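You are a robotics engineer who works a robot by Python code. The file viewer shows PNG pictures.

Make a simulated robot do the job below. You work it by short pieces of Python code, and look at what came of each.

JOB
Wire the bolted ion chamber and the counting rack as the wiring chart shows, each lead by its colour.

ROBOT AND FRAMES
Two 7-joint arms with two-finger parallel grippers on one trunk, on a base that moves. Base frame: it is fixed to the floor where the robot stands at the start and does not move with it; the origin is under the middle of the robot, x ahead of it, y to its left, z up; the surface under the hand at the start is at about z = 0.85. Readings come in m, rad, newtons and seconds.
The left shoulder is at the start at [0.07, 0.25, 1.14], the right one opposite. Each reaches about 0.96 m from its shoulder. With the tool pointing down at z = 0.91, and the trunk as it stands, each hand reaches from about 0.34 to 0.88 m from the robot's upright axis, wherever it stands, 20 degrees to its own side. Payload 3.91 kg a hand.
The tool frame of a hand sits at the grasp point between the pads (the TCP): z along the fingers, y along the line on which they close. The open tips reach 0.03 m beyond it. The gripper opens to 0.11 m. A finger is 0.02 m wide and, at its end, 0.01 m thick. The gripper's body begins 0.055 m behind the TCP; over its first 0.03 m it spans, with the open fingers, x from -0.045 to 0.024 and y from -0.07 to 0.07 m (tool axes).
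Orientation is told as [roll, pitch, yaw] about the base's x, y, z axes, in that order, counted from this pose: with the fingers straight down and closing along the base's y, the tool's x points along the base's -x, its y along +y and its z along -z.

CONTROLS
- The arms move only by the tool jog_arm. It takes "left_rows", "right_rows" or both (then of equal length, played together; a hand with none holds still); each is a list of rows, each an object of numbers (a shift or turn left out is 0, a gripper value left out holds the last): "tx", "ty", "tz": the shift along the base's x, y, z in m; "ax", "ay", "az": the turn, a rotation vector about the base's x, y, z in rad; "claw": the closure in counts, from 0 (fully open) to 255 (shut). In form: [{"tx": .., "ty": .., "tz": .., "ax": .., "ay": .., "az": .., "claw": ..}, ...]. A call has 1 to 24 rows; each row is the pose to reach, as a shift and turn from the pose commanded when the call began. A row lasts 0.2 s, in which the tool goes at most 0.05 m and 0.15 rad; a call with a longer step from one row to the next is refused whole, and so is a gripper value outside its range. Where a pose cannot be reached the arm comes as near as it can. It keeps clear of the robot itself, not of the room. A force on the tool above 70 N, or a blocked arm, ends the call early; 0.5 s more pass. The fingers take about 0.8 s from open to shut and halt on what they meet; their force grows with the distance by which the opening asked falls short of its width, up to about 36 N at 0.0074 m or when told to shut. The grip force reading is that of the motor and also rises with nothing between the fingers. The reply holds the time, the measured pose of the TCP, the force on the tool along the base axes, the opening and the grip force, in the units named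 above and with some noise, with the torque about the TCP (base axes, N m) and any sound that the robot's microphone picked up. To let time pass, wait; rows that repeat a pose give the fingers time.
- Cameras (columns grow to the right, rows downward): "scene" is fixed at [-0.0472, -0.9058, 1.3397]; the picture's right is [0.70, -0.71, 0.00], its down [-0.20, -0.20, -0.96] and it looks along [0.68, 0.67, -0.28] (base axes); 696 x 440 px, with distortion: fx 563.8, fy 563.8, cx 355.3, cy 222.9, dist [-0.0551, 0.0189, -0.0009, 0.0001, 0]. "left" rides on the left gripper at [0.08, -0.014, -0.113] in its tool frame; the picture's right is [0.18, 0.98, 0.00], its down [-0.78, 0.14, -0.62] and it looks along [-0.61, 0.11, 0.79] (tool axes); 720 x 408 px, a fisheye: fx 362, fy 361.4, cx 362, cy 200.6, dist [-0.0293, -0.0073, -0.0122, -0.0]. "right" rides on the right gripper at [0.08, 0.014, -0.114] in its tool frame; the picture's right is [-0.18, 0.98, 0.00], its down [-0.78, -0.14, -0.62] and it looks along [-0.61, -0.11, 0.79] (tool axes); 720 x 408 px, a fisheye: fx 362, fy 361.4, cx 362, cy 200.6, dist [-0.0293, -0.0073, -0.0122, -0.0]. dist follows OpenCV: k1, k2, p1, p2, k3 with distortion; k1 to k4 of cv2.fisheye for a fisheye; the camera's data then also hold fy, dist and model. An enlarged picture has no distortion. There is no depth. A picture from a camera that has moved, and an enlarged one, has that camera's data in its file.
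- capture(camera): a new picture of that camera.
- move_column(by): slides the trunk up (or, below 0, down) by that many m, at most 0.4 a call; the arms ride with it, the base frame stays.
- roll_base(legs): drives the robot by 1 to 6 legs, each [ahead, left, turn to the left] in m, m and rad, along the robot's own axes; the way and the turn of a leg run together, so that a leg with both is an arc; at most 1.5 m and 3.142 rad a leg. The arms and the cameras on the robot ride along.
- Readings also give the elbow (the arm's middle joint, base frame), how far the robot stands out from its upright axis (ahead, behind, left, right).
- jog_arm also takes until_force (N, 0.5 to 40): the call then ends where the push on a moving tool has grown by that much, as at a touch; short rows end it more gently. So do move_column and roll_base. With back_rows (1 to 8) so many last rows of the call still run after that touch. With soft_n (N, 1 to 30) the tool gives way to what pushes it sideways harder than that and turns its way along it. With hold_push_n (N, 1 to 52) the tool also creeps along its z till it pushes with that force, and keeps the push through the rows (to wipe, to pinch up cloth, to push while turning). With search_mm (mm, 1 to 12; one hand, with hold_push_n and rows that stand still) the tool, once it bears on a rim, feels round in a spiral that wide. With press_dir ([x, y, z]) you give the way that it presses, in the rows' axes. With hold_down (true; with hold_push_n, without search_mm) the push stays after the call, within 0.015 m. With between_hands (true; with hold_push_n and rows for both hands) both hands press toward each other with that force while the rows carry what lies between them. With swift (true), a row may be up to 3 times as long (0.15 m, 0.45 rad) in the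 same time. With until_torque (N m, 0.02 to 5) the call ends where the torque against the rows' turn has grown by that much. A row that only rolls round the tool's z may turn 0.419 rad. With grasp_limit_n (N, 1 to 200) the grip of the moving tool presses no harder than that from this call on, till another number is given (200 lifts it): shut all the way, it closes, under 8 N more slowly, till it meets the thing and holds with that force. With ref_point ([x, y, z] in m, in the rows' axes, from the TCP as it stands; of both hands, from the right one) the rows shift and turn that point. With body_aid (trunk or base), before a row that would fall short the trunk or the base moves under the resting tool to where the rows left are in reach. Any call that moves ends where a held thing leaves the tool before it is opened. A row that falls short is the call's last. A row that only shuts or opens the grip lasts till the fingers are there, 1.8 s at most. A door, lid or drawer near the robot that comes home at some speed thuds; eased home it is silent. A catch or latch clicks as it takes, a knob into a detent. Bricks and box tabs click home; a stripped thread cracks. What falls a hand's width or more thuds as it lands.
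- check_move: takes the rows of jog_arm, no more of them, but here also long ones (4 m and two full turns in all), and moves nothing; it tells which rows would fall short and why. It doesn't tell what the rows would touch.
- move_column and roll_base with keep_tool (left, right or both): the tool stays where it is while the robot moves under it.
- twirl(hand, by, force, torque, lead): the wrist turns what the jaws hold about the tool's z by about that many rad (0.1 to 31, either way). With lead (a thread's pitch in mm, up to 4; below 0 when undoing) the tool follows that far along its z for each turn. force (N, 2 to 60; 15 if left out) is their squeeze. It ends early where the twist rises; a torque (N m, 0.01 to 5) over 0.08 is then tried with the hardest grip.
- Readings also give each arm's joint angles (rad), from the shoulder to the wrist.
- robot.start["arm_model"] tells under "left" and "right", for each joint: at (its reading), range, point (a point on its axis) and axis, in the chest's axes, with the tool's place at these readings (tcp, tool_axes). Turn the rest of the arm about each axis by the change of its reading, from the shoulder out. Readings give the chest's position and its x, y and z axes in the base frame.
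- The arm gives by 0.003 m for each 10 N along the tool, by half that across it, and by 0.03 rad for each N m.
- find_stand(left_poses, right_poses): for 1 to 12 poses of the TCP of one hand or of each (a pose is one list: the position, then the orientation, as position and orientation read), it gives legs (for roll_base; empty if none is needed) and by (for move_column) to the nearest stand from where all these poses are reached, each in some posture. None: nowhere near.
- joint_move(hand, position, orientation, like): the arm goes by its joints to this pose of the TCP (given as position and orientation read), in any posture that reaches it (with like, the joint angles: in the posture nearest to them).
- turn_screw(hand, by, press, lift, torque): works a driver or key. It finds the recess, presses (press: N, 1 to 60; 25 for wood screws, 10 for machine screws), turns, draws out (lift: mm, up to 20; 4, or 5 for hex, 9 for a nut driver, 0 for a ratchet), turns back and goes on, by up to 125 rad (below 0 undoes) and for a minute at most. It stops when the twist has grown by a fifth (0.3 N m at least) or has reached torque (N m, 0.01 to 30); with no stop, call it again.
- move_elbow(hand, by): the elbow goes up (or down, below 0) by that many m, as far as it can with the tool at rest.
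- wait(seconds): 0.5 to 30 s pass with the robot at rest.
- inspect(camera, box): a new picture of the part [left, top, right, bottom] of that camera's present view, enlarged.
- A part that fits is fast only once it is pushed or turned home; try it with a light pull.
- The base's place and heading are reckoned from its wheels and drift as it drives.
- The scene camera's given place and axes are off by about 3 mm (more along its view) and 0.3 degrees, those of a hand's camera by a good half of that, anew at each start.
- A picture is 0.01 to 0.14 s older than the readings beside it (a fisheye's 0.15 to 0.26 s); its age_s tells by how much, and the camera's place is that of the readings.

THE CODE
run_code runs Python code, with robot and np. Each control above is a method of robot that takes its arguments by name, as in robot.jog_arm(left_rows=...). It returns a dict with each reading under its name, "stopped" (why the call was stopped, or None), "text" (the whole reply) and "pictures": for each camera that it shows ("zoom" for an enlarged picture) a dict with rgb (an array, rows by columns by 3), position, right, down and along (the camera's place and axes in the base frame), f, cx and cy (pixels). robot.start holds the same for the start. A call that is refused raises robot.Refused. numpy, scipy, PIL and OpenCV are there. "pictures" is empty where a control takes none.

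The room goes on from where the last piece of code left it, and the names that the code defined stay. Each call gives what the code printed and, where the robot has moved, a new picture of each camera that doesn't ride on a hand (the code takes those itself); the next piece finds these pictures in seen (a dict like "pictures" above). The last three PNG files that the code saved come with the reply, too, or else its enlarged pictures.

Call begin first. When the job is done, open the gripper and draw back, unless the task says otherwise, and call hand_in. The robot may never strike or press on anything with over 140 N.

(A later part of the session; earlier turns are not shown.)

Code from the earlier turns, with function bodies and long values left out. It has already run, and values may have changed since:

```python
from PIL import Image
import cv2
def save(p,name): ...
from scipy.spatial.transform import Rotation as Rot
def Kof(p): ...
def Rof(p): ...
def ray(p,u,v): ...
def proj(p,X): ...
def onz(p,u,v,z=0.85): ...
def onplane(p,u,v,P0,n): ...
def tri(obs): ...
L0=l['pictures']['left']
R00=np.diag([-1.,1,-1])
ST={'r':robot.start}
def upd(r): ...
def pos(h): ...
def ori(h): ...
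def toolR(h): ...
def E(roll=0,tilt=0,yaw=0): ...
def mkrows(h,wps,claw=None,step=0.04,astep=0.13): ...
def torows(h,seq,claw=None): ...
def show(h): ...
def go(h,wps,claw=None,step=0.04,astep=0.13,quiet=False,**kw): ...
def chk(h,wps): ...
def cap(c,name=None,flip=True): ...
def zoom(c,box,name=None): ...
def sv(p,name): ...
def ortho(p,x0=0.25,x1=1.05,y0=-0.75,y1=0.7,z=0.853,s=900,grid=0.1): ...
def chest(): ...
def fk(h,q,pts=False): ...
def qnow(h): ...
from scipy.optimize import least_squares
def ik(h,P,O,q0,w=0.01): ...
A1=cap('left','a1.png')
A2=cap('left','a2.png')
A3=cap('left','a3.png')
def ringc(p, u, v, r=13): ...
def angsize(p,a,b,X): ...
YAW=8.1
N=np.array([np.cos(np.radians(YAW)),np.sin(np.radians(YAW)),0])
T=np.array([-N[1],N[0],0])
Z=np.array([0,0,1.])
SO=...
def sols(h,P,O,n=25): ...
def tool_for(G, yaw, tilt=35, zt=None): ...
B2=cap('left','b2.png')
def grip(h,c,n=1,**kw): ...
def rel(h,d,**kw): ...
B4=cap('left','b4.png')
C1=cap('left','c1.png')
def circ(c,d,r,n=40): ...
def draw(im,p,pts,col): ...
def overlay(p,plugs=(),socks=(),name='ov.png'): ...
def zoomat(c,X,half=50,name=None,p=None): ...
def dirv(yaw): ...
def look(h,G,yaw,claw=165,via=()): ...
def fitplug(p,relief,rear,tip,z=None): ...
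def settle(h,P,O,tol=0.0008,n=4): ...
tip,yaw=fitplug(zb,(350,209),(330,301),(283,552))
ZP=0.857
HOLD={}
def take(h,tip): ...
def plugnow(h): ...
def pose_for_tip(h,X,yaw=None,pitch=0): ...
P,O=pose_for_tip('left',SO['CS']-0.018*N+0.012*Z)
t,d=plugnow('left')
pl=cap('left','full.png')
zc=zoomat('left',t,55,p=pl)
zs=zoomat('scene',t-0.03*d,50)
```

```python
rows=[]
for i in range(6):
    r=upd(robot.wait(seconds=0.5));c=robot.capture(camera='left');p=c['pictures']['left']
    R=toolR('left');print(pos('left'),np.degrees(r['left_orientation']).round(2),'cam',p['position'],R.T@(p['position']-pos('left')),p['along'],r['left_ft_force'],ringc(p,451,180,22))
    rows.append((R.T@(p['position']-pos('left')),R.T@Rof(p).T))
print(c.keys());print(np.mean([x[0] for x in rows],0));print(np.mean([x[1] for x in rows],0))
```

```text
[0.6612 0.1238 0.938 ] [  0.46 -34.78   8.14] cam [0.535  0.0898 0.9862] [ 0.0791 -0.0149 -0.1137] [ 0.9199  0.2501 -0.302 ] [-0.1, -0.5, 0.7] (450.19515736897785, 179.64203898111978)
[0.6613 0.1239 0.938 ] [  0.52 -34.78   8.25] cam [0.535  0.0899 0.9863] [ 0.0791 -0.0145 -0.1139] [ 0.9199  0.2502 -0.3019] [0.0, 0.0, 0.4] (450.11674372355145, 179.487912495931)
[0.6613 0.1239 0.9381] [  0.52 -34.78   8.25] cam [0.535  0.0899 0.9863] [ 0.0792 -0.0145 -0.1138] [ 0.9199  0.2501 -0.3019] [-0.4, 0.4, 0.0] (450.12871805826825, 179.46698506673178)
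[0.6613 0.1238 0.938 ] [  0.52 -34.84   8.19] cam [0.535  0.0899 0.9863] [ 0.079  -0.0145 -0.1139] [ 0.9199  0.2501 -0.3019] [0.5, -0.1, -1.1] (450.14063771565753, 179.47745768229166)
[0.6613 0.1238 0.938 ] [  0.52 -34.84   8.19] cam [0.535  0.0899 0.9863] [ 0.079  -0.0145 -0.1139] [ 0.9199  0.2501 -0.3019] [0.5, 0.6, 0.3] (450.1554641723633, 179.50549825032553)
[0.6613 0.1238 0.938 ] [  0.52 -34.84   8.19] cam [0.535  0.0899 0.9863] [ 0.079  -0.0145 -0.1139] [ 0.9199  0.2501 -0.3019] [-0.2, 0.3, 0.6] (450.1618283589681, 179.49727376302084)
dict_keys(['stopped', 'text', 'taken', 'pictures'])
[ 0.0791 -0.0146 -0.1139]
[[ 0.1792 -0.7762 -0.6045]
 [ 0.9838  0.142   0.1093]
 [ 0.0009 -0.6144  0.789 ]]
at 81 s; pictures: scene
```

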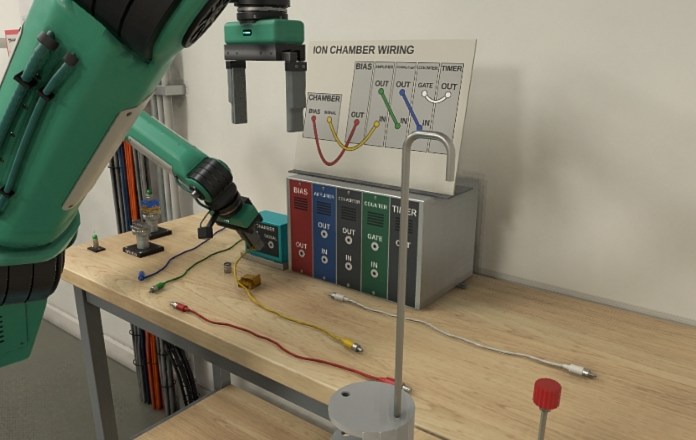

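```python
TC={'left':(np.array([0.0791,-0.0146,-0.1139]),np.mean([x[1] for x in rows],0))}
for nm,p,tp,e in [('L0',L0,[0.6529,0.2205,1.2804],np.degrees([-0.001,0.002,0.001])),('A1',A1,[0.5611,0.1308,0.969],[0.2,-35,5.9]),('A2',A2,[0.5789,-0.0232,0.9938],[0.3,-35,5.9]),('A3',A3,[0.6001,-0.1193,0.9989],[-0.2,-35.1,6.1]),('B2',B2,[0.6559,0.4154,0.9513],[0.2,-34.9,95]),('B4',B4,[0.6575,0.4264,0.9416],[0.2,-34.9,94.8]),('C1',C1,[0.8047,0.4702,0.9531],[0.1,-35.3,24.9])]:
    R=Rot.from_euler('xyz',np.radians(e)).as_matrix()@R00
    print(nm,R.T@(p['position']-tp),R.T@p['along'])
def zring(c,X,p=None,half=30):
    p=p or cap(c);zz=zoomat(c,X,half,p=p);u,v=proj(zz,X);rad=np.linalg.norm(proj(zz,X+0.0092*Z)-[u,v])
    g=cv2.GaussianBlur(zz['rgb'].astype(np.float32).min(2),(0,0),1.2)
    m=np.hypot(*(np.indices(g.shape)[::-1]-np.array([u,v])[:,None,None]))<rad*1.45
    th=(np.percentile(g[m],90)+np.percentile(g[m],25))/2
    cs,_=cv2.findContours(((g>th)&m).astype(np.uint8),cv2.RETR_EXTERNAL,cv2.CHAIN_APPROX_NONE)
    cn=max(cs,key=cv2.contourArea)[:,0,:].astype(float)
    Pp=np.array([onplane(zz,a,b,X,N) for a,b in cn[::4]]);q=np.stack([(Pp-X)@T,(Pp-X)@Z],1)
    s=least_squares(lambda x:np.hypot(*(q-x[:2]).T)-x[2],[0,0,0.009],loss='cauchy',f_scale=0.0002)
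    Xn=X+s.x[0]*T+s.x[1]*Z
    return Xn,s.x,np.median(np.abs(s.fun)),zz
pl=cap('left')
for k in ['CB','BO','AI','AO','VI']:
    Xn,x,e,zz=zring('left',SO[k],pl);print(k,Xn,x*1000,e*1000)
```

```text
L0 [ 0.0783 -0.0131 -0.1126] [-0.6061  0.1101  0.7878]
A1 [ 0.0807 -0.0149 -0.1135] [-0.6066  0.1083  0.7876]
A2 [ 0.0792 -0.0129 -0.1134] [-0.6054  0.1068  0.7888]
A3 [ 0.0812 -0.0146 -0.1137] [-0.6051  0.1109  0.7885]
B2 [ 0.0794 -0.015  -0.1136] [-0.6061  0.1072  0.788 ]
B4 [ 0.0796 -0.0142 -0.113 ] [-0.6052  0.1102  0.7884]
C1 [ 0.0795 -0.0144 -0.115 ] [-0.6051  0.11    0.7885]
CB [0.7134 0.1928 0.9045] [0.2198 0.888  9.0777] 0.03543089659920062
BO [0.7357 0.0352 0.9051] [-1.0293  0.3273  9.0167] 0.043293863114305525
AI [ 0.7453 -0.0325  0.9054] [-0.9863  0.5514  9.0749] 0.04669261475090912
AO [ 0.7453 -0.0322  0.9654] [-0.6958  0.6257  9.1335] 0.026351251172370208
VI [ 0.755  -0.1004  0.9056] [-1.1993  0.7504  9.0358] 0.051257429760311404
at 81 s; pictures: 124_zoom.png, 125_zoom.png, 126_zoom.png
```

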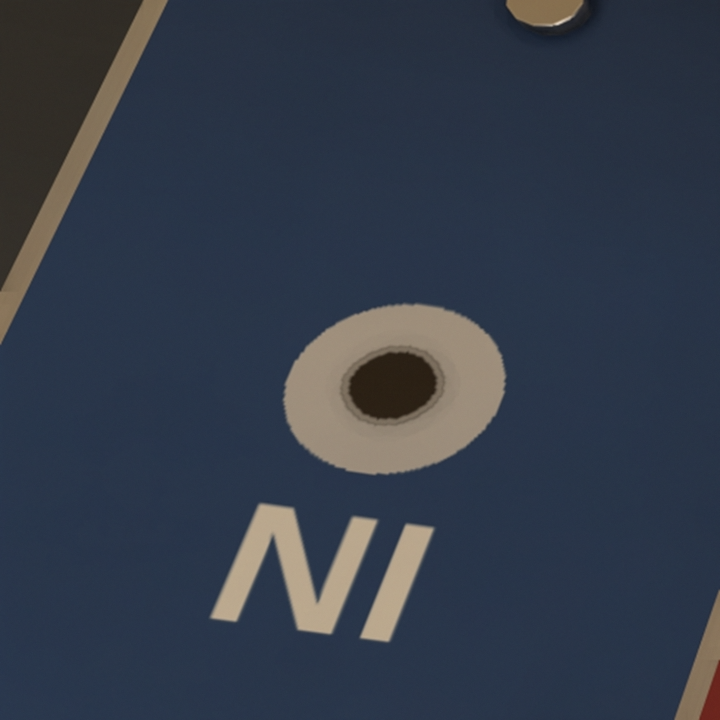

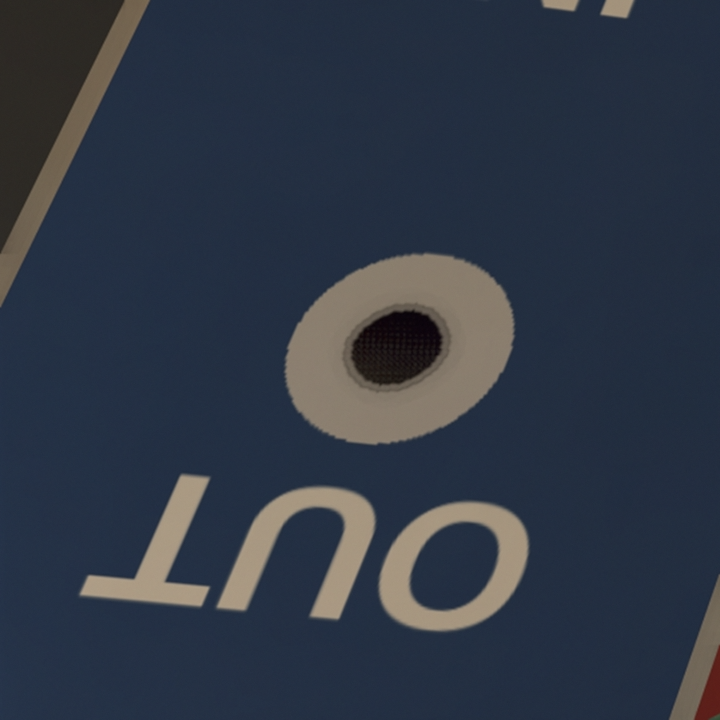

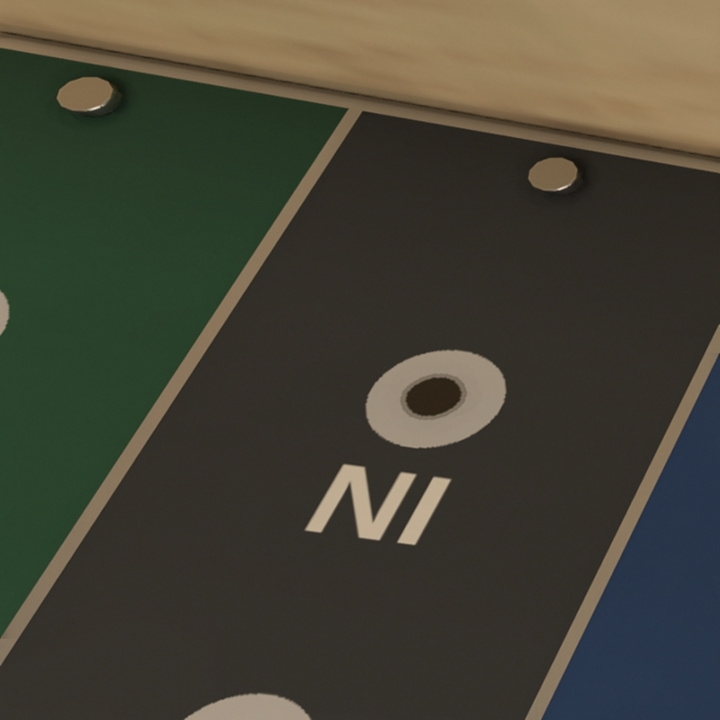

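```python
a_=np.array([-0.6055,0.109,0.7883]);a_/=np.linalg.norm(a_);r_=np.array([0.1772,0.9842,0.]);r_-=a_*(r_@a_);r_/=np.linalg.norm(r_)
TC['left']=(np.array([0.0797,-0.0142,-0.1135]),np.stack([r_,np.cross(a_,r_),a_],1))
print(TC['left'][1])
def camtool(h,p):
    R=Rof(p).T@TC[h][1].T;U,_,Vt=np.linalg.svd(R);R=U@Vt
    return p['position']-R@TC[h][0],R
def sync(h,name=None):
    p=cap(h,name);P,R=camtool(h,p);r=dict(ST['r']);r[h+'_position']=P;r[h+'_orientation']=Rot.from_matrix(R@R00).as_euler('xyz');ST['r']=r;return p
def settle(h,P,O,tol=0.0004,n=4):
    for i in range(n+1):
        p=sync(h);e=np.linalg.norm(pos(h)-P);ae=(ori(h)*O.inv()).magnitude()
        if (e<tol and ae<0.008) or i==n: break
        go(h,[(P,O)],quiet=True)
    print('settled',i,(pos(h)-P)*1000,np.degrees((ori(h)*O.inv()).as_rotvec()));return p
SO['CB']=np.array([0.7134,0.1928,0.9045]);SO['CS']=SO['CB']-0.06*T
HOLD['left'][0][1]=0.0
P,O=pose_for_tip('left',SO['CS']-0.006*N)
pl=settle('left',P,O)
t,d=plugnow('left');print(t,d)
zc=zoomat('left',t-0.01*d,50,p=pl);overlay(zc,[(t,d)],[SO['CS']],name='ov0.png')
zs=zoomat('scene',t-0.015*d,25,'zs.png');overlay(zs,[(t,d)],[SO['CS']],name='ov1.png')
```

```text
[[ 0.1772 -0.7759 -0.6055]
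 [ 0.9842  0.1397  0.109 ]
 [ 0.     -0.6153  0.7883]]
settled 4 [-1.1885 -1.7839  0.1952] [-0.033  -0.2834 -0.1044]
[0.7149 0.1307 0.9049] [0.9903 0.1391 0.0048]
at 83 s; pictures: scene, ov0.png, zs.png, ov1.png
```

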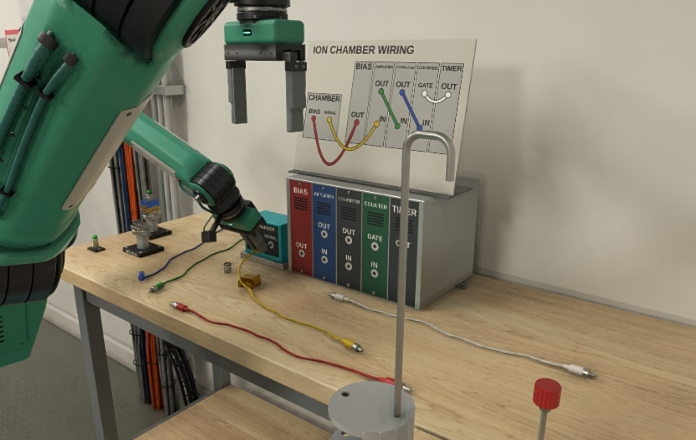

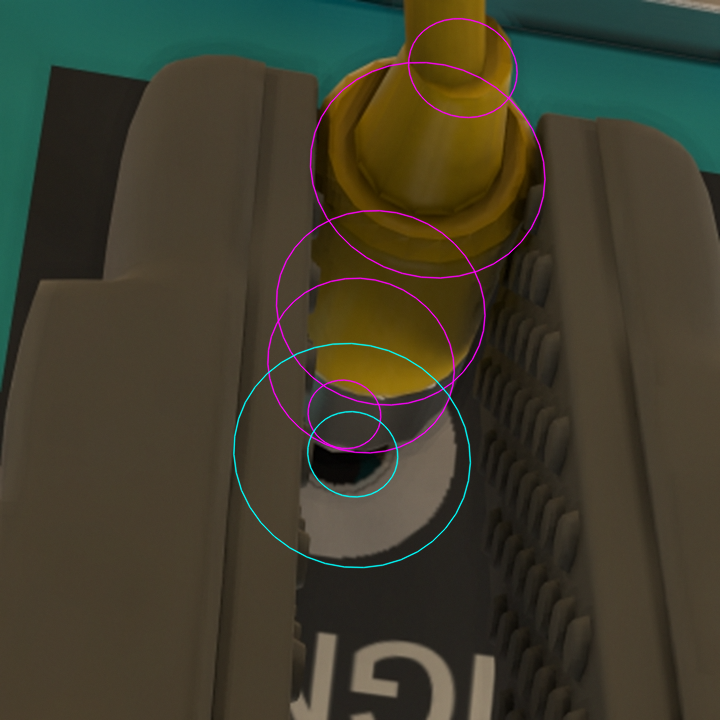

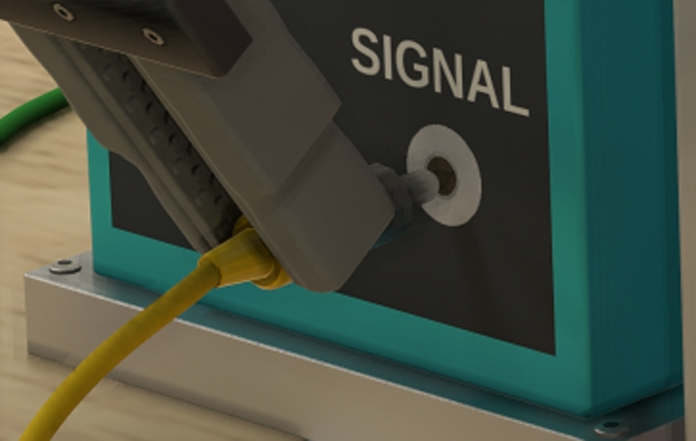

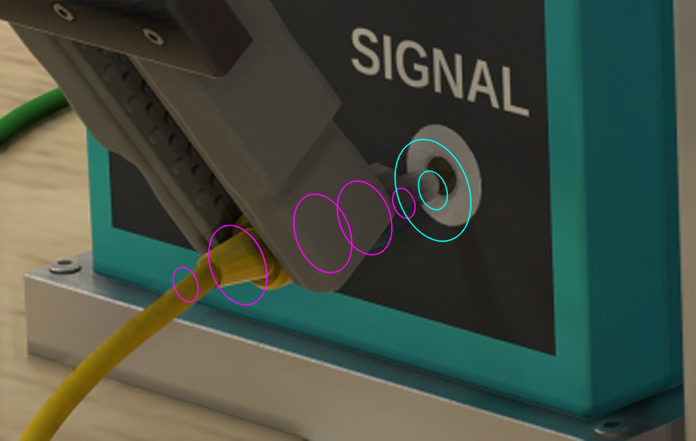

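```python
def probe(tag):
    r=upd(robot.wait(seconds=0.5));tp=pos('left');p=cap('left');P,R=camtool('left',p)
    u,v=proj(p,SO['CB']);u,v=ringc(p,u,v,24);X=onplane(p,u,v,SO['CB'],N)
    print(tag,'tcp',tp*1000,'cam',P*1000,'ringoff',((X-SO['CB'])@T*1000).round(2),((X-SO['CB'])@Z*1000).round(2),'uv',round(u,2),round(v,2),r['chest position'])
probe('a')
for d in [(0,0.001,0),(0,0.001,0),(0,-0.001,0),(0,-0.001,0),(0,0,0.001),(0,0,-0.001)]:
    robot.jog_arm(left_rows=[dict(tx=d[0],ty=d[1],tz=d[2])]);probe(d)
```

```text
a tcp [672.9 126.3 928.6] cam [671.4425 124.956  928.3201] ringoff -0.82 -1.28 uv 457.61 188.0 [0.0035, -0.0011, 1.1405]
(0, 0.001, 0) tcp [672.8 126.3 928.6] cam [671.4388 125.068  928.3184] ringoff -0.73 -1.22 uv 457.56 188.09 [0.0035, -0.0011, 1.1405]
(0, 0.001, 0) tcp [673.  127.7 928.5] cam [672.5233 127.0152 929.5178] ringoff -0.56 0.39 uv 455.58 187.4 [0.0035, -0.0011, 1.1405]
(0, -0.001, 0) tcp [672.  126.9 928.6] cam [671.6982 126.1657 928.1841] ringoff -0.19 -0.97 uv 456.67 188.12 [0.0035, -0.0011, 1.1405]
(0, -0.001, 0) tcp [672.2 125.2 928.1] cam [672.8327 125.3122 927.9322] ringoff -0.31 -1.01 uv 459.03 188.42 [0.0035, -0.0011, 1.1405]
(0, 0, 0.001) tcp [672.2 125.2 930.1] cam [672.7493 124.8938 929.9346] ringoff -0.51 -0.13 uv 459.24 186.48 [0.0035, -0.0011, 1.1405]
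(0, 0, -0.001) tcp [672.2 125.2 930. ] cam [672.745  124.8949 929.8235] ringoff -0.52 -0.18 uv 459.21 186.59 [0.0035, -0.0011, 1.1405]
at 90 s; pictures: scene
```

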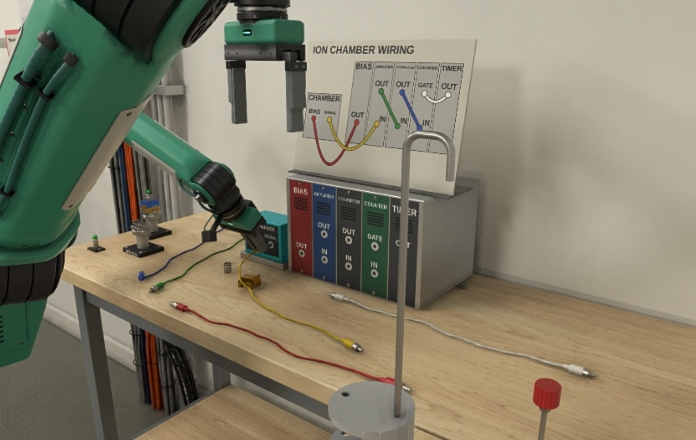

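```python
def relerr(h,key,refs,verbose=True):
    p=sync(h);offs=[]
    for k in refs:
        u,v=proj(p,SO[k]);rad=np.linalg.norm(proj(p,SO[k]+0.009*Z)-[u,v])
        u,v=ringc(p,u,v,int(rad*1.55+1));offs.append(onplane(p,u,v,SO[k],N)-SO[k])
    off=np.mean(offs,0);t,d=plugnow(h);e=SO[key]+off-t
    if verbose: print('offs',[(round(o@T*1000,2),round(o[2]*1000,2)) for o in offs],'to socket N,T,Z mm',(np.array([e@N,e@T,e[2]])*1000).round(2),'dir err deg',np.degrees([d@T,d[2]]).round(2))
    return e,p,off
def jog(h,d,n=1,**kw):
    d=np.array(d,float);rows=[dict(tx=float(d[0]*i/n),ty=float(d[1]*i/n),tz=float(d[2]*i/n)) for i in range(1,n+1)]
    return upd(robot.jog_arm(**{h+'_rows':rows},**kw))
def align(h,key,refs,gap=0.004,n=5,tol=0.0005):
    for i in range(n+1):
        upd(robot.wait(seconds=0.5));e,p,off=relerr(h,key,refs);e=e-gap*N
        if (abs(e@T)<tol and abs(e[2])<tol and abs(e@N)<0.002) or i==n: break
        jog(h,e*(0.8 if np.linalg.norm(e)<0.003 else 1),n=max(2,int(np.linalg.norm(e)/0.005)+1))
    return p,off
pl,off=align('left','CS',['CB'])
t,d=plugnow('left')
zc=zoomat('left',t-0.01*d,50,p=pl);overlay(zc,[(t,d)],[SO['CS']+off],name='ov0.png')
r=jog('left',0.016*N,16,until_force=6);print(r['text'])
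relerr('left','CS',['CB'])
zs=zoomat('scene',t-0.005*d,25,'zs.png')
```

```text
offs [(np.float64(-0.51), np.float64(-0.09))] to socket N,T,Z mm [ 5.75  1.06 -1.96] dir err deg [-0.08  0.32]
offs [(np.float64(-1.12), np.float64(0.69))] to socket N,T,Z mm [ 4.2  -0.56  0.48] dir err deg [-0.04  0.43]
offs [(np.float64(-1.2), np.float64(0.71))] to socket N,T,Z mm [ 3.9  -0.61  0.48] dir err deg [-0.03  0.44]
offs [(np.float64(-0.42), np.float64(-0.62))] to socket N,T,Z mm [ 4.97  1.42 -1.55] dir err deg [0.01 0.31]
offs [(np.float64(-1.86), np.float64(-0.94))] to socket N,T,Z mm [ 4.98 -0.55  0.41] dir err deg [-0.11  0.32]
offs [(np.float64(-1.84), np.float64(-1.02))] to socket N,T,Z mm [ 4.66 -0.59  0.3 ] dir err deg [-0.11  0.33]
time_s: 98.2
left_position: [0.6824, 0.1292, 0.9264]
left_orientation: [-0.001, -0.619, 0.139]
left_ft_force: [-0.1, -0.6, -1.3]
left_wrist_torque: [0.03, 0.05, 0.04]
left_width: 0.0123
left_finger_force: 35.5
left_joint angles: [1.908, 0.449, -2.173, 1.765, -2.042, 1.028, -1.477]
left_elbow: [0.4175, 0.4071, 1.2546]
right_position: [0.3977, -0.3022, 1.2821]
right_orientation: [0.002, 0.0, 0.0]
right_ft_force: [-0.8, 0.4, 0.0]
right_wrist_torque: [0.0, 0.01, 0.02]
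right_width: 0.11
right_finger_force: 0.0
right_joint angles: [-0.148, 2.269, 0.754, 1.95, -0.721, 1.716, -2.368]
right_elbow: [0.1243, -0.5461, 1.4025]
left joints allow a turn about the tool's z of: [1.571, -5.236]
trunk travel left (down, up): [-0.577, 0.363]
robot x, y, heading: [-0.0016, 0.0021, -0.004]
stands out: [0.708, 0.29, 0.489, 0.636]
chest position: [0.0042, -0.0006, 1.1417]
chest axes: [[1.0, 0.0, -0.0033], [0.0, 1.0, 0.0007], [0.0033, -0.0007, 1.0]]
stopped in row 11 (left hand): the force on the tool changed by as much as was asked; the commanded pose now lies on the row's line, as far along as the tool got
offs [(np.float64(-0.45), np.float64(-1.71))] to socket N,T,Z mm [-3.16 -0.37 -0.08] dir err deg [-0.04  0.35]
at 98 s; pictures: scene, ov0.png, zs.png
```

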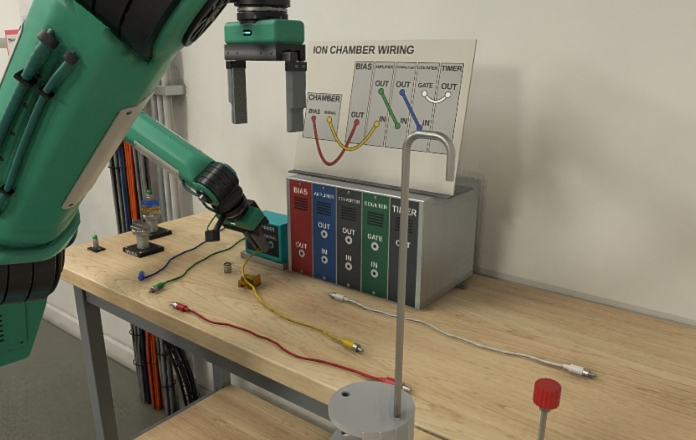

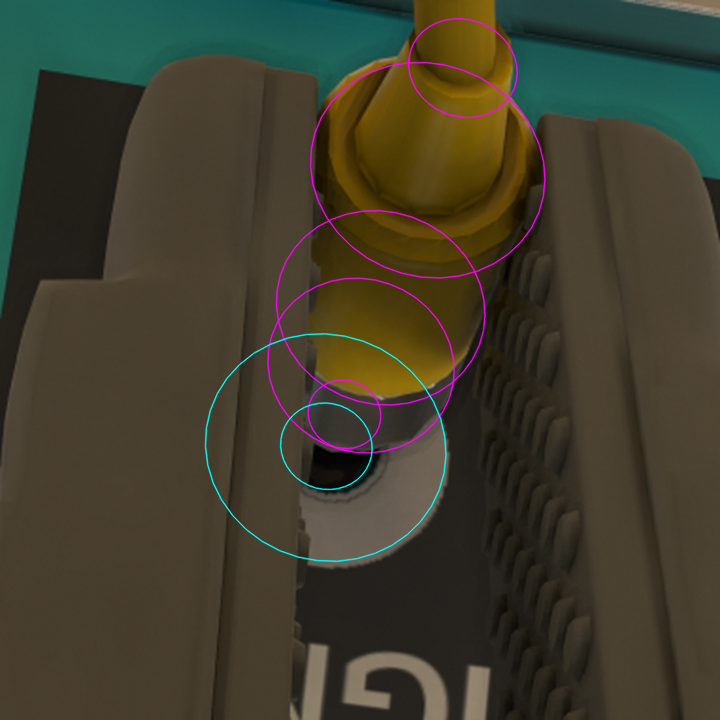

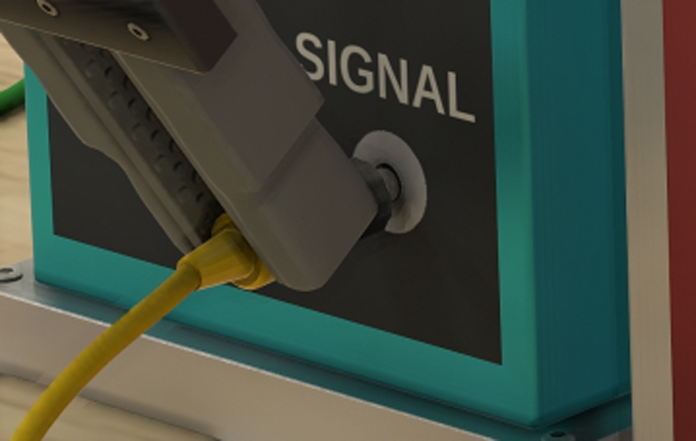

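```python
def fz(r,h='left'):
    F=np.array(r[h+'_ft_force']);return np.array([F@N,F@T,F[2]]).round(1)
def extra(r):
    return [l for l in r['text'].split('\n') if not any(l.startswith(k) for k in ['time_s','left_','right_','trunk','robot x','stands','chest','left joints','right joints'])]
for i in range(7):
    r=jog('left',0.002*N,2);r2=upd(robot.wait(seconds=0.5));F=fz(r2);print(i,'F',fz(r),F,r2['left_wrist_torque'],extra(r),extra(r2))
    e,p,off=relerr('left','CS',['CB'])
    if F[0]<-20: break
t,d=plugnow('left')
zc=zoomat('left',t-0.015*d,50,p=p);overlay(zc,[(t,d)],[SO['CS']+off],name='ov0.png')
zs=zoomat('scene',t-0.015*d,25,'zs.png')
```

```text
0 F [-4.9 -0.1  0. ] [-4.7 -0.2 -0.3] [-0.01, 0.09, 0.07] [] []
offs [(np.float64(-0.69), np.float64(-1.22))] to socket N,T,Z mm [-3.98 -0.73  0.16] dir err deg [-0.11  0.05]
1 F [-8.7  1.1 -0.4] [-7.3  0.4  0.5] [0.0, 0.19, 0.05] [] []
offs [(np.float64(-0.54), np.float64(-0.59))] to socket N,T,Z mm [-4.72 -0.68  0.42] dir err deg [-0.07 -0.06]
2 F [-9.3  2.9 -0.6] [-9.7  0.6 -0.2] [-0.04, 0.22, -0.05] [] []
offs [(np.float64(0.18), np.float64(-1.31))] to socket N,T,Z mm [-5.15 -0.29  0.2 ] dir err deg [ 0.1  -0.23]
3 F [-9.   2.5 -0.3] [-7.6  2.2  0.2] [0.04, 0.27, 0.18] [] []
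offs [(np.float64(-0.81), np.float64(0.27))] to socket N,T,Z mm [-6.98 -0.54  0.57] dir err deg [ 0.09 -0.11]
4 F [-10.1   1.6  -2.2] [-7.5 -0.1 -0.7] [-0.1, 0.16, -0.13] [] []
offs [(np.float64(0.72), np.float64(-1.59))] to socket N,T,Z mm [-9.01 -0.31 -0.19] dir err deg [ 0.11 -0.17]
5 F [-8.2  2.6 -0.5] [-6.5  2.   0.3] [0.09, 0.16, 0.15] [] []
offs [(np.float64(0.77), np.float64(-0.93))] to socket N,T,Z mm [-11.9   -0.27  -0.8 ] dir err deg [ 0.24 -0.05]
6 F [-9.   2.2  1.3] [-7.3  1.8  1.6] [0.08, 0.16, 0.12] ['heard: snap'] []
offs [(np.float64(0.16), np.float64(-1.04))] to socket N,T,Z mm [-14.06  -0.38  -0.91] dir err deg [0.03 0.16]
at 106 s; pictures: scene, ov0.png, zs.png
```

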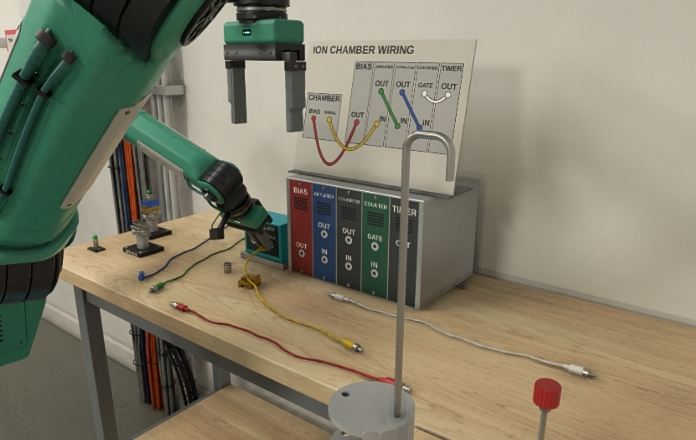

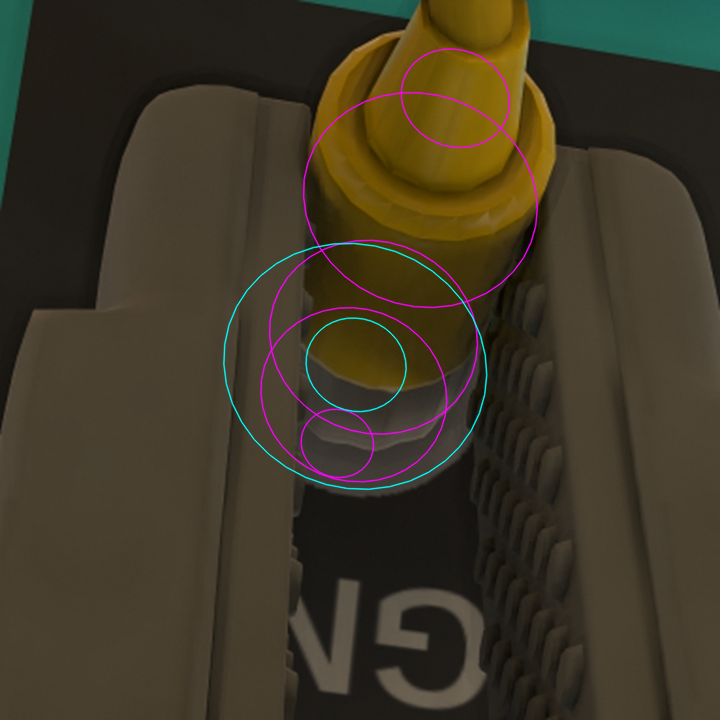

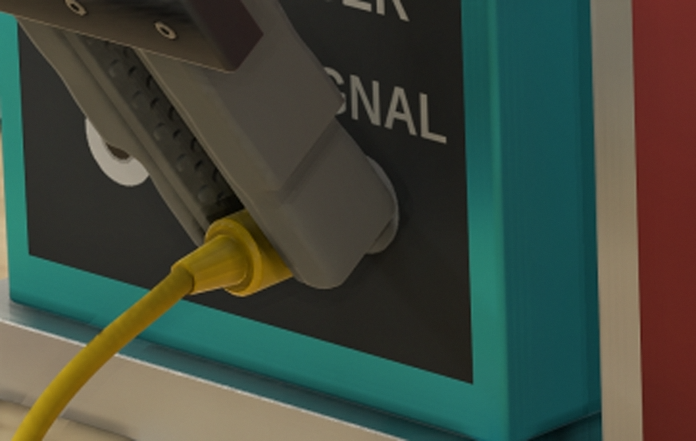

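```python
zc0=zc;off0=off
r=jog('left',0.002*N,2);print(fz(r),extra(r));r=upd(robot.wait(seconds=0.5));print(fz(r))
e,p,off=relerr('left','CS',['CB'])
t,d=plugnow('left')
zc=zoomat('left',t-0.017*d,50,p=p)
overlay(zc0,[(SO['CS']+off0+0.011*N,N)],[SO['CS']+off0],name='ov0.png')
overlay(zc,[(SO['CS']+off+0.011*N,N)],[SO['CS']+off],name='ov1.png')
```

```text
[-8.7  1.7  1.2] []
[-7.9  0.3  1.6]
offs [(np.float64(-1.17), np.float64(-0.75))] to socket N,T,Z mm [-16.54  -0.62  -0.56] dir err deg [-0.02 -0.03]
at 108 s; pictures: scene, ov0.png, ov1.png
```

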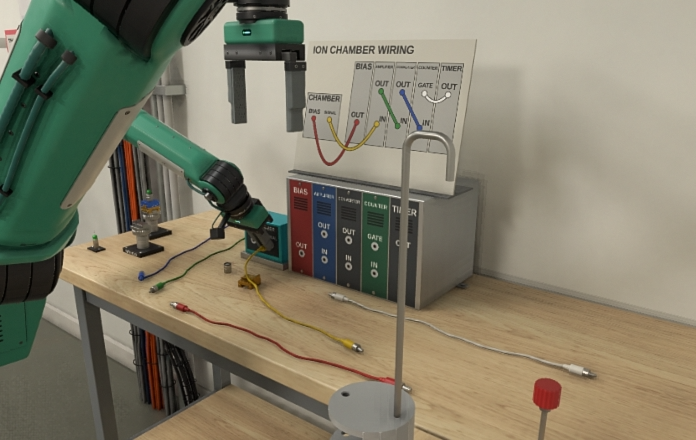

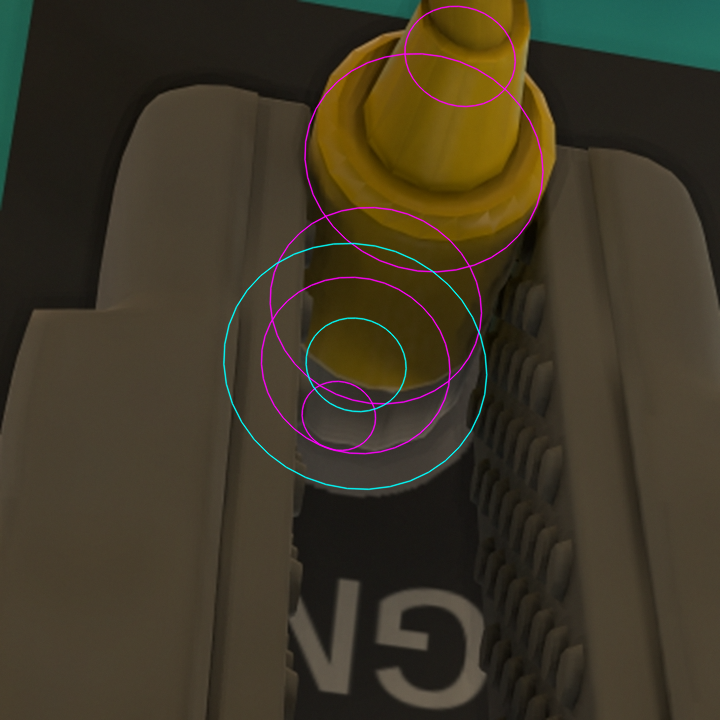

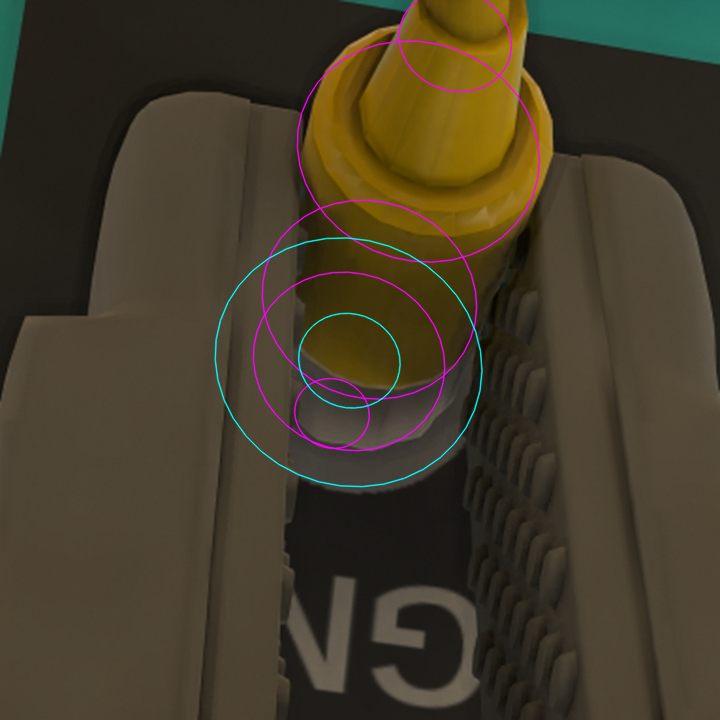

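```python
for i in range(8):
    r=jog('left',-0.001*N,1);r2=upd(robot.wait(seconds=0.5));F=fz(r2);print(i,fz(r),F,extra(r),extra(r2))
    if F[0]>2.5: break
e,p,off=relerr('left','CS',['CB'])
t,d=plugnow('left')
zc=zoomat('left',t-0.017*d,50,p=p)
overlay(zc,[(SO['CS']+off+0.011*N,N)],[SO['CS']+off],name='ov1.png')
```

```text
0 [-4.   1.8  1.2] [-4.3 -0.3  1. ] [] []
1 [-2.3  1.2  1.4] [-3.8  2.6  2. ] [] []
2 [0.5 0.5 2.2] [-0.2  1.   2.6] [] []
3 [3.2 3.2 1.6] [3.6 1.9 2. ] [] []
offs [(np.float64(-1.27), np.float64(-0.4))] to socket N,T,Z mm [-16.05  -0.4   -1.03] dir err deg [0.08 0.66]
at 111 s; pictures: scene, ov1.png
```

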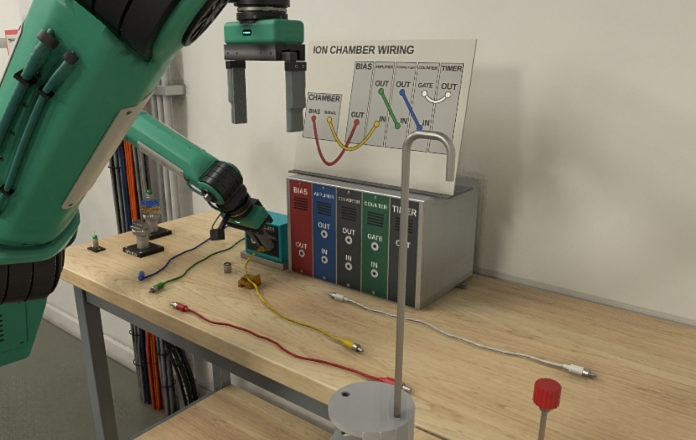

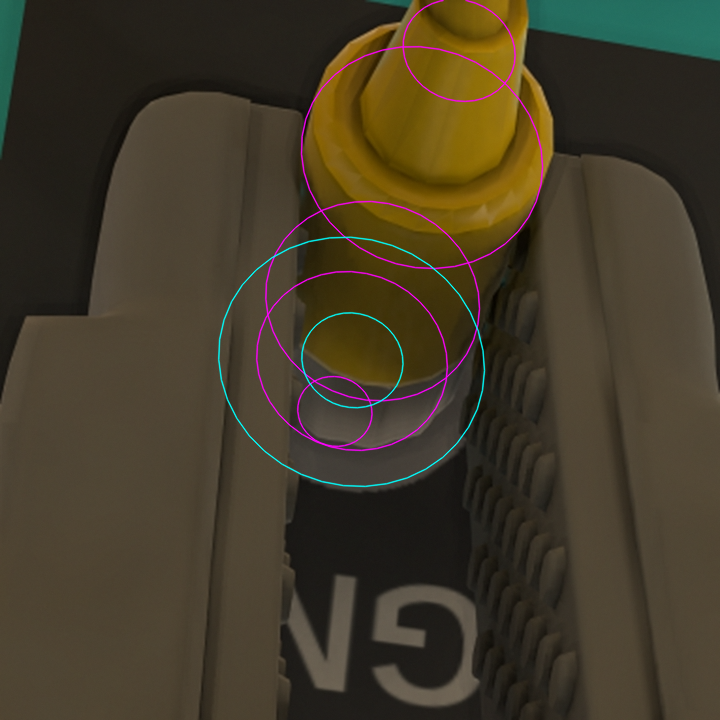

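```python
jog('left',0.001*N,1)
grip('left',180,3)
rel('left',-0.03*N+0.045*Z,step=0.012)
rel('left',-0.02*N+0.02*Z,step=0.02)
zs=zoomat('scene',SO['CS']-0.025*N,25,'zs.png')
p=cap('left','full.png');zc=zoomat('left',SO['CS']-0.015*N,50,'zc.png',p=p)
```

```text
left t=112.9 p [0.6945 0.1288 0.9282] rpy [  0.3 -35.3   8.2] F [0.0, -0.2, 0.9] w 0.0323 gf 0.0 q [1.899, 0.438, -2.168, 1.721, -2.026, 1.023, -1.506] elb [0.4227, 0.4051, 1.2499] stop None
left t=114.5 p [0.6647 0.1243 0.9725] rpy [  0.3 -35.4   7.7] F [-0.4, 0.0, -0.7] w 0.0323 gf 0.0 q [1.984, 0.471, -2.133, 1.831, -1.972, 1.091, -1.501] elb [0.4094, 0.4165, 1.2802] stop None
left t=115.4 p [0.646  0.1218 0.9913] rpy [  0.4 -35.5   7.6] F [-0.7, 0.4, 0.1] w 0.0323 gf 0.0 q [2.023, 0.489, -2.117, 1.888, -1.95, 1.126, -1.487] elb [0.4024, 0.4229, 1.2909] stop None
at 115 s; pictures: scene, zs.png, full.png, zc.png
```

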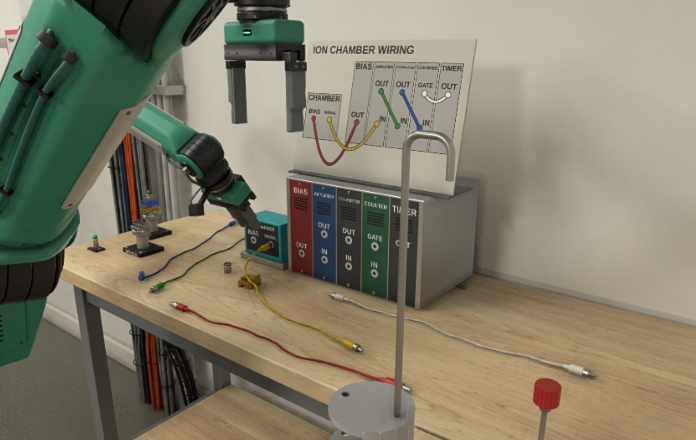

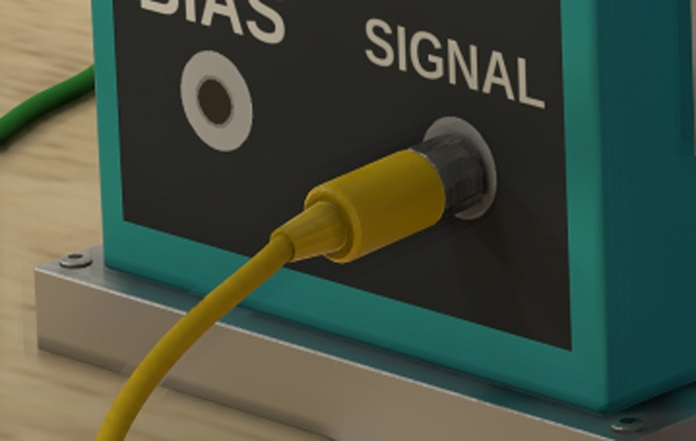

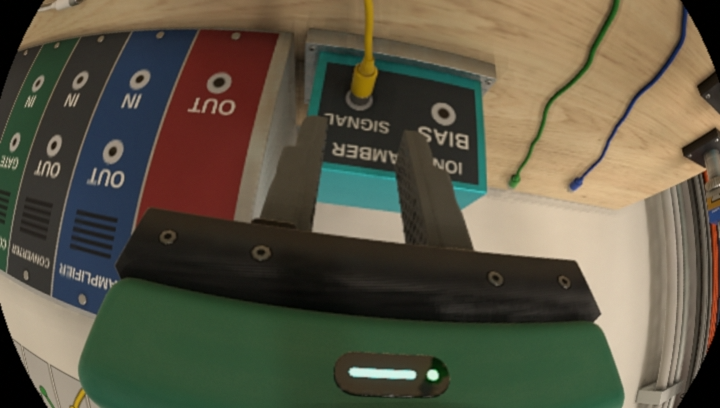

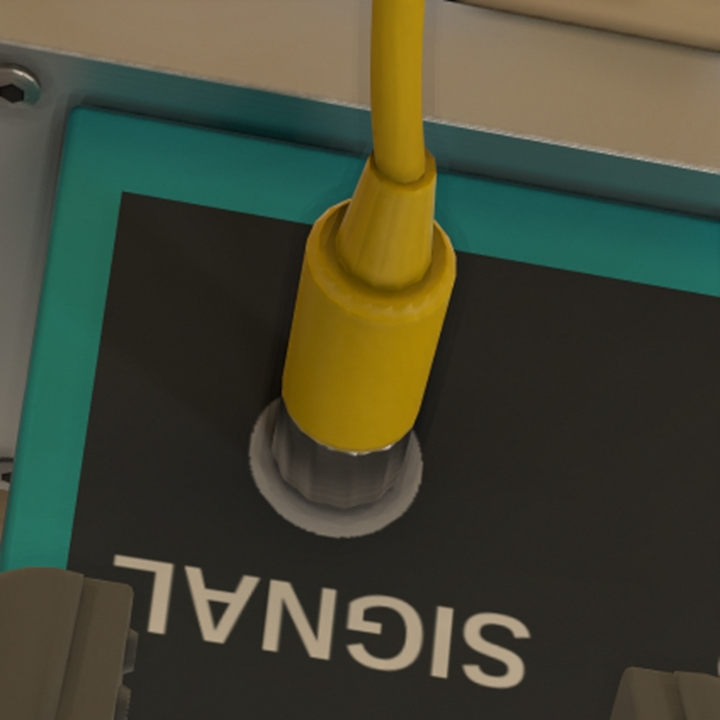

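```python
R2=cap('right');Image.fromarray(ortho(R2,x0=0.35,x1=0.85,y0=-0.6,y1=0.3,s=1200,z=ZP,grid=0.05)).save('o.png')
sc=cap('scene');a=onz(sc,346,342,ZP);b=onz(sc,362,350,ZP);print(a,b,np.degrees(np.arctan2(*(b-a)[1::-1])))
for yw in [-70,-85,-100]:
    P,O=tool_for([0.56,-0.27,ZP],yw)
    chk('left',[([0.58,0.0,1.05],E(0,35,0)),(P+[0,0,0.1],O),(P,O)])
    q,e=ik('left',P,O,qnow('left')+np.array([0,0,0,0,0,0,-1.]));print(q.round(2),e,fk('left',q,True)[2][3])
```

```text
[ 0.5774 -0.2707  0.857 ] [ 0.5767 -0.3105  0.857 ] -91.03079303087313
every row is in reach
[ 1.58 -0.09 -1.86  1.4  -1.74  0.71 -2.76] 0.000166800930739771 [0.4658 0.1954 1.1381]
left hand would fall short: row 2, 3 (row 2: joint 7 at its end (1 is at the shoulder); short by 0.026 m and 0.14 rad; another posture of the arm reaches the last pose; with body_aid the robot looks for a place from which the rows are in reach)
[ 1.68 -0.11 -2.    1.42 -1.57  0.53 -2.95] 0.1278843768938833 [0.4631 0.1884 1.1778]
left hand would fall short: row 2, 3 (row 2: joint 7 at its end (1 is at the shoulder); short by 0.063 m and 0.419 rad; another posture of the arm reaches the last pose; with body_aid the robot looks for a place from which the rows are in reach)
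[ 1.84 -0.18 -2.22  1.48 -1.57  0.24 -2.95] 0.3177055081154375 [0.449  0.1628 1.2332]
at 115 s; pictures: scene, o.png
```

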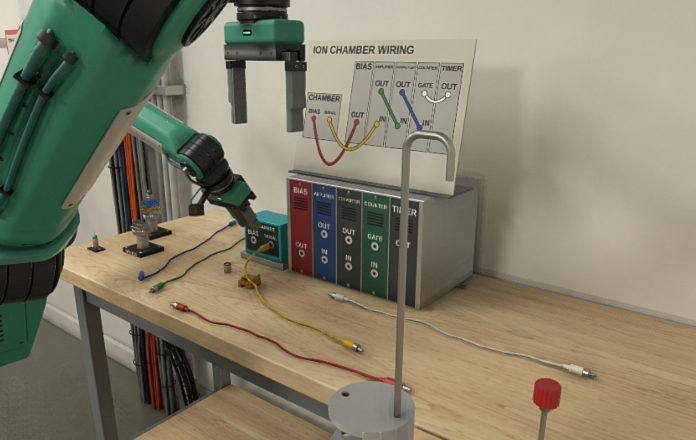

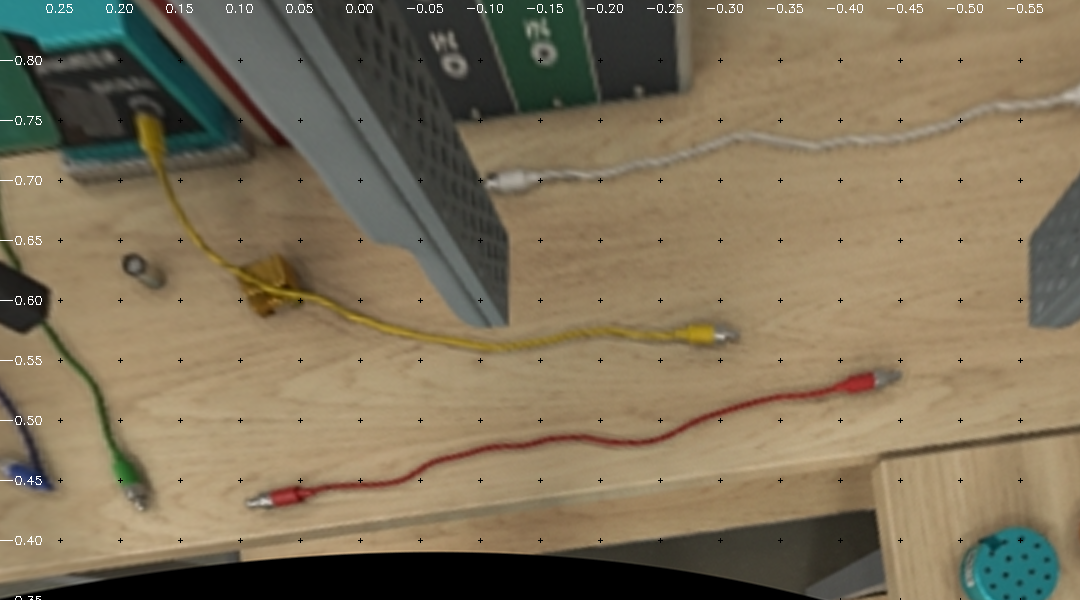

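```python
def look(h,G,yaw,claw=165,via=()):
    P,O=tool_for([G[0],G[1],ZP],yaw)
    go(h,list(via)+[(P-0.02*dirv(yaw)+[0,0,0.06],O)],claw=claw)
    upd(robot.wait(seconds=0.5))
    p=sync(h,'full.png');return zoomat(h,[G[0],G[1],ZP],55,'z.png',p)
chk('left',[([0.55,0.1,1.06],None),([0.46,0.04,1.02],E(0,35,98)),([0.44,0.04,0.88],None)])
zb=look('left',[0.436,0.058],98,via=[([0.56,0.1,1.06],None),([0.47,0.04,1.02],E(0,35,98))])
```

```text
every row is in reach
left t=119.6 p [0.4403 0.0297 0.94  ] rpy [ -0.6 -34.9  98.4] F [0.7, 0.7, -0.1] w 0.0383 gf 0.0 q [1.979, 0.012, -2.093, 1.82, -1.154, 1.607, 0.15] elb [0.4419, 0.2398, 1.2919] stop None
at 120 s; pictures: scene, full.png, z.png
```

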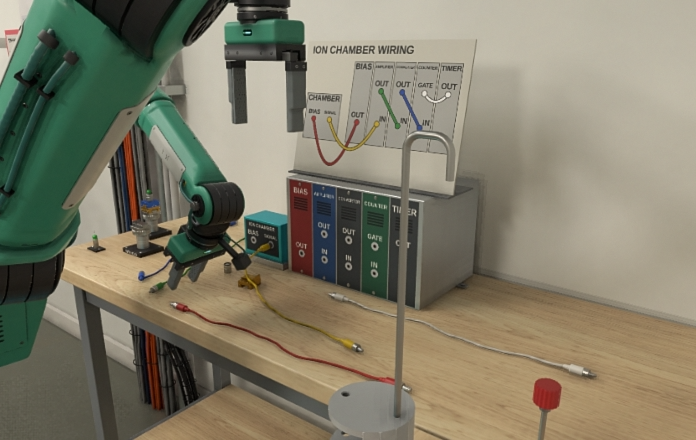

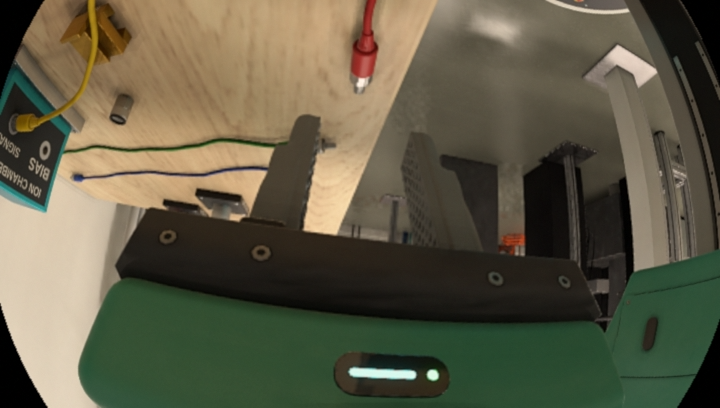

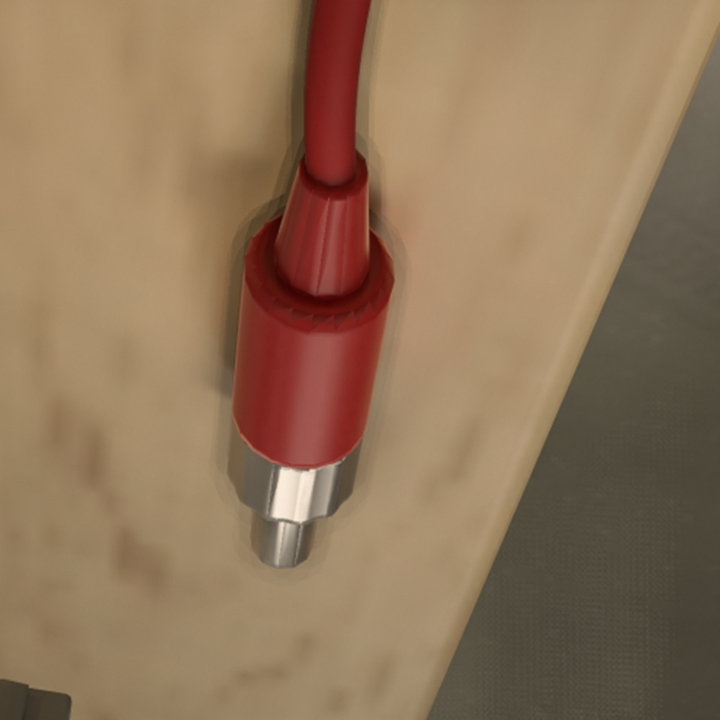

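```python
tip,yaw=fitplug(zb,(334,170),(319,272),(281,553))
overlay(zb,[(tip,dirv(yaw))],name='ov0.png')
zs=zoomat('scene',tip-0.025*dirv(yaw),25);overlay(zs,[(tip,dirv(yaw))],name='ov1.png')
zs2=zoomat('scene',[0.55,-0.36,ZP],50,'zs2.png')
```

```text
lens 0.04391287777257216 0.0121053867454662 yaw 101.34190762348344 tip [0.4359 0.085  0.857 ]
at 120 s; pictures: ov0.png, ov1.png, zs2.png
```

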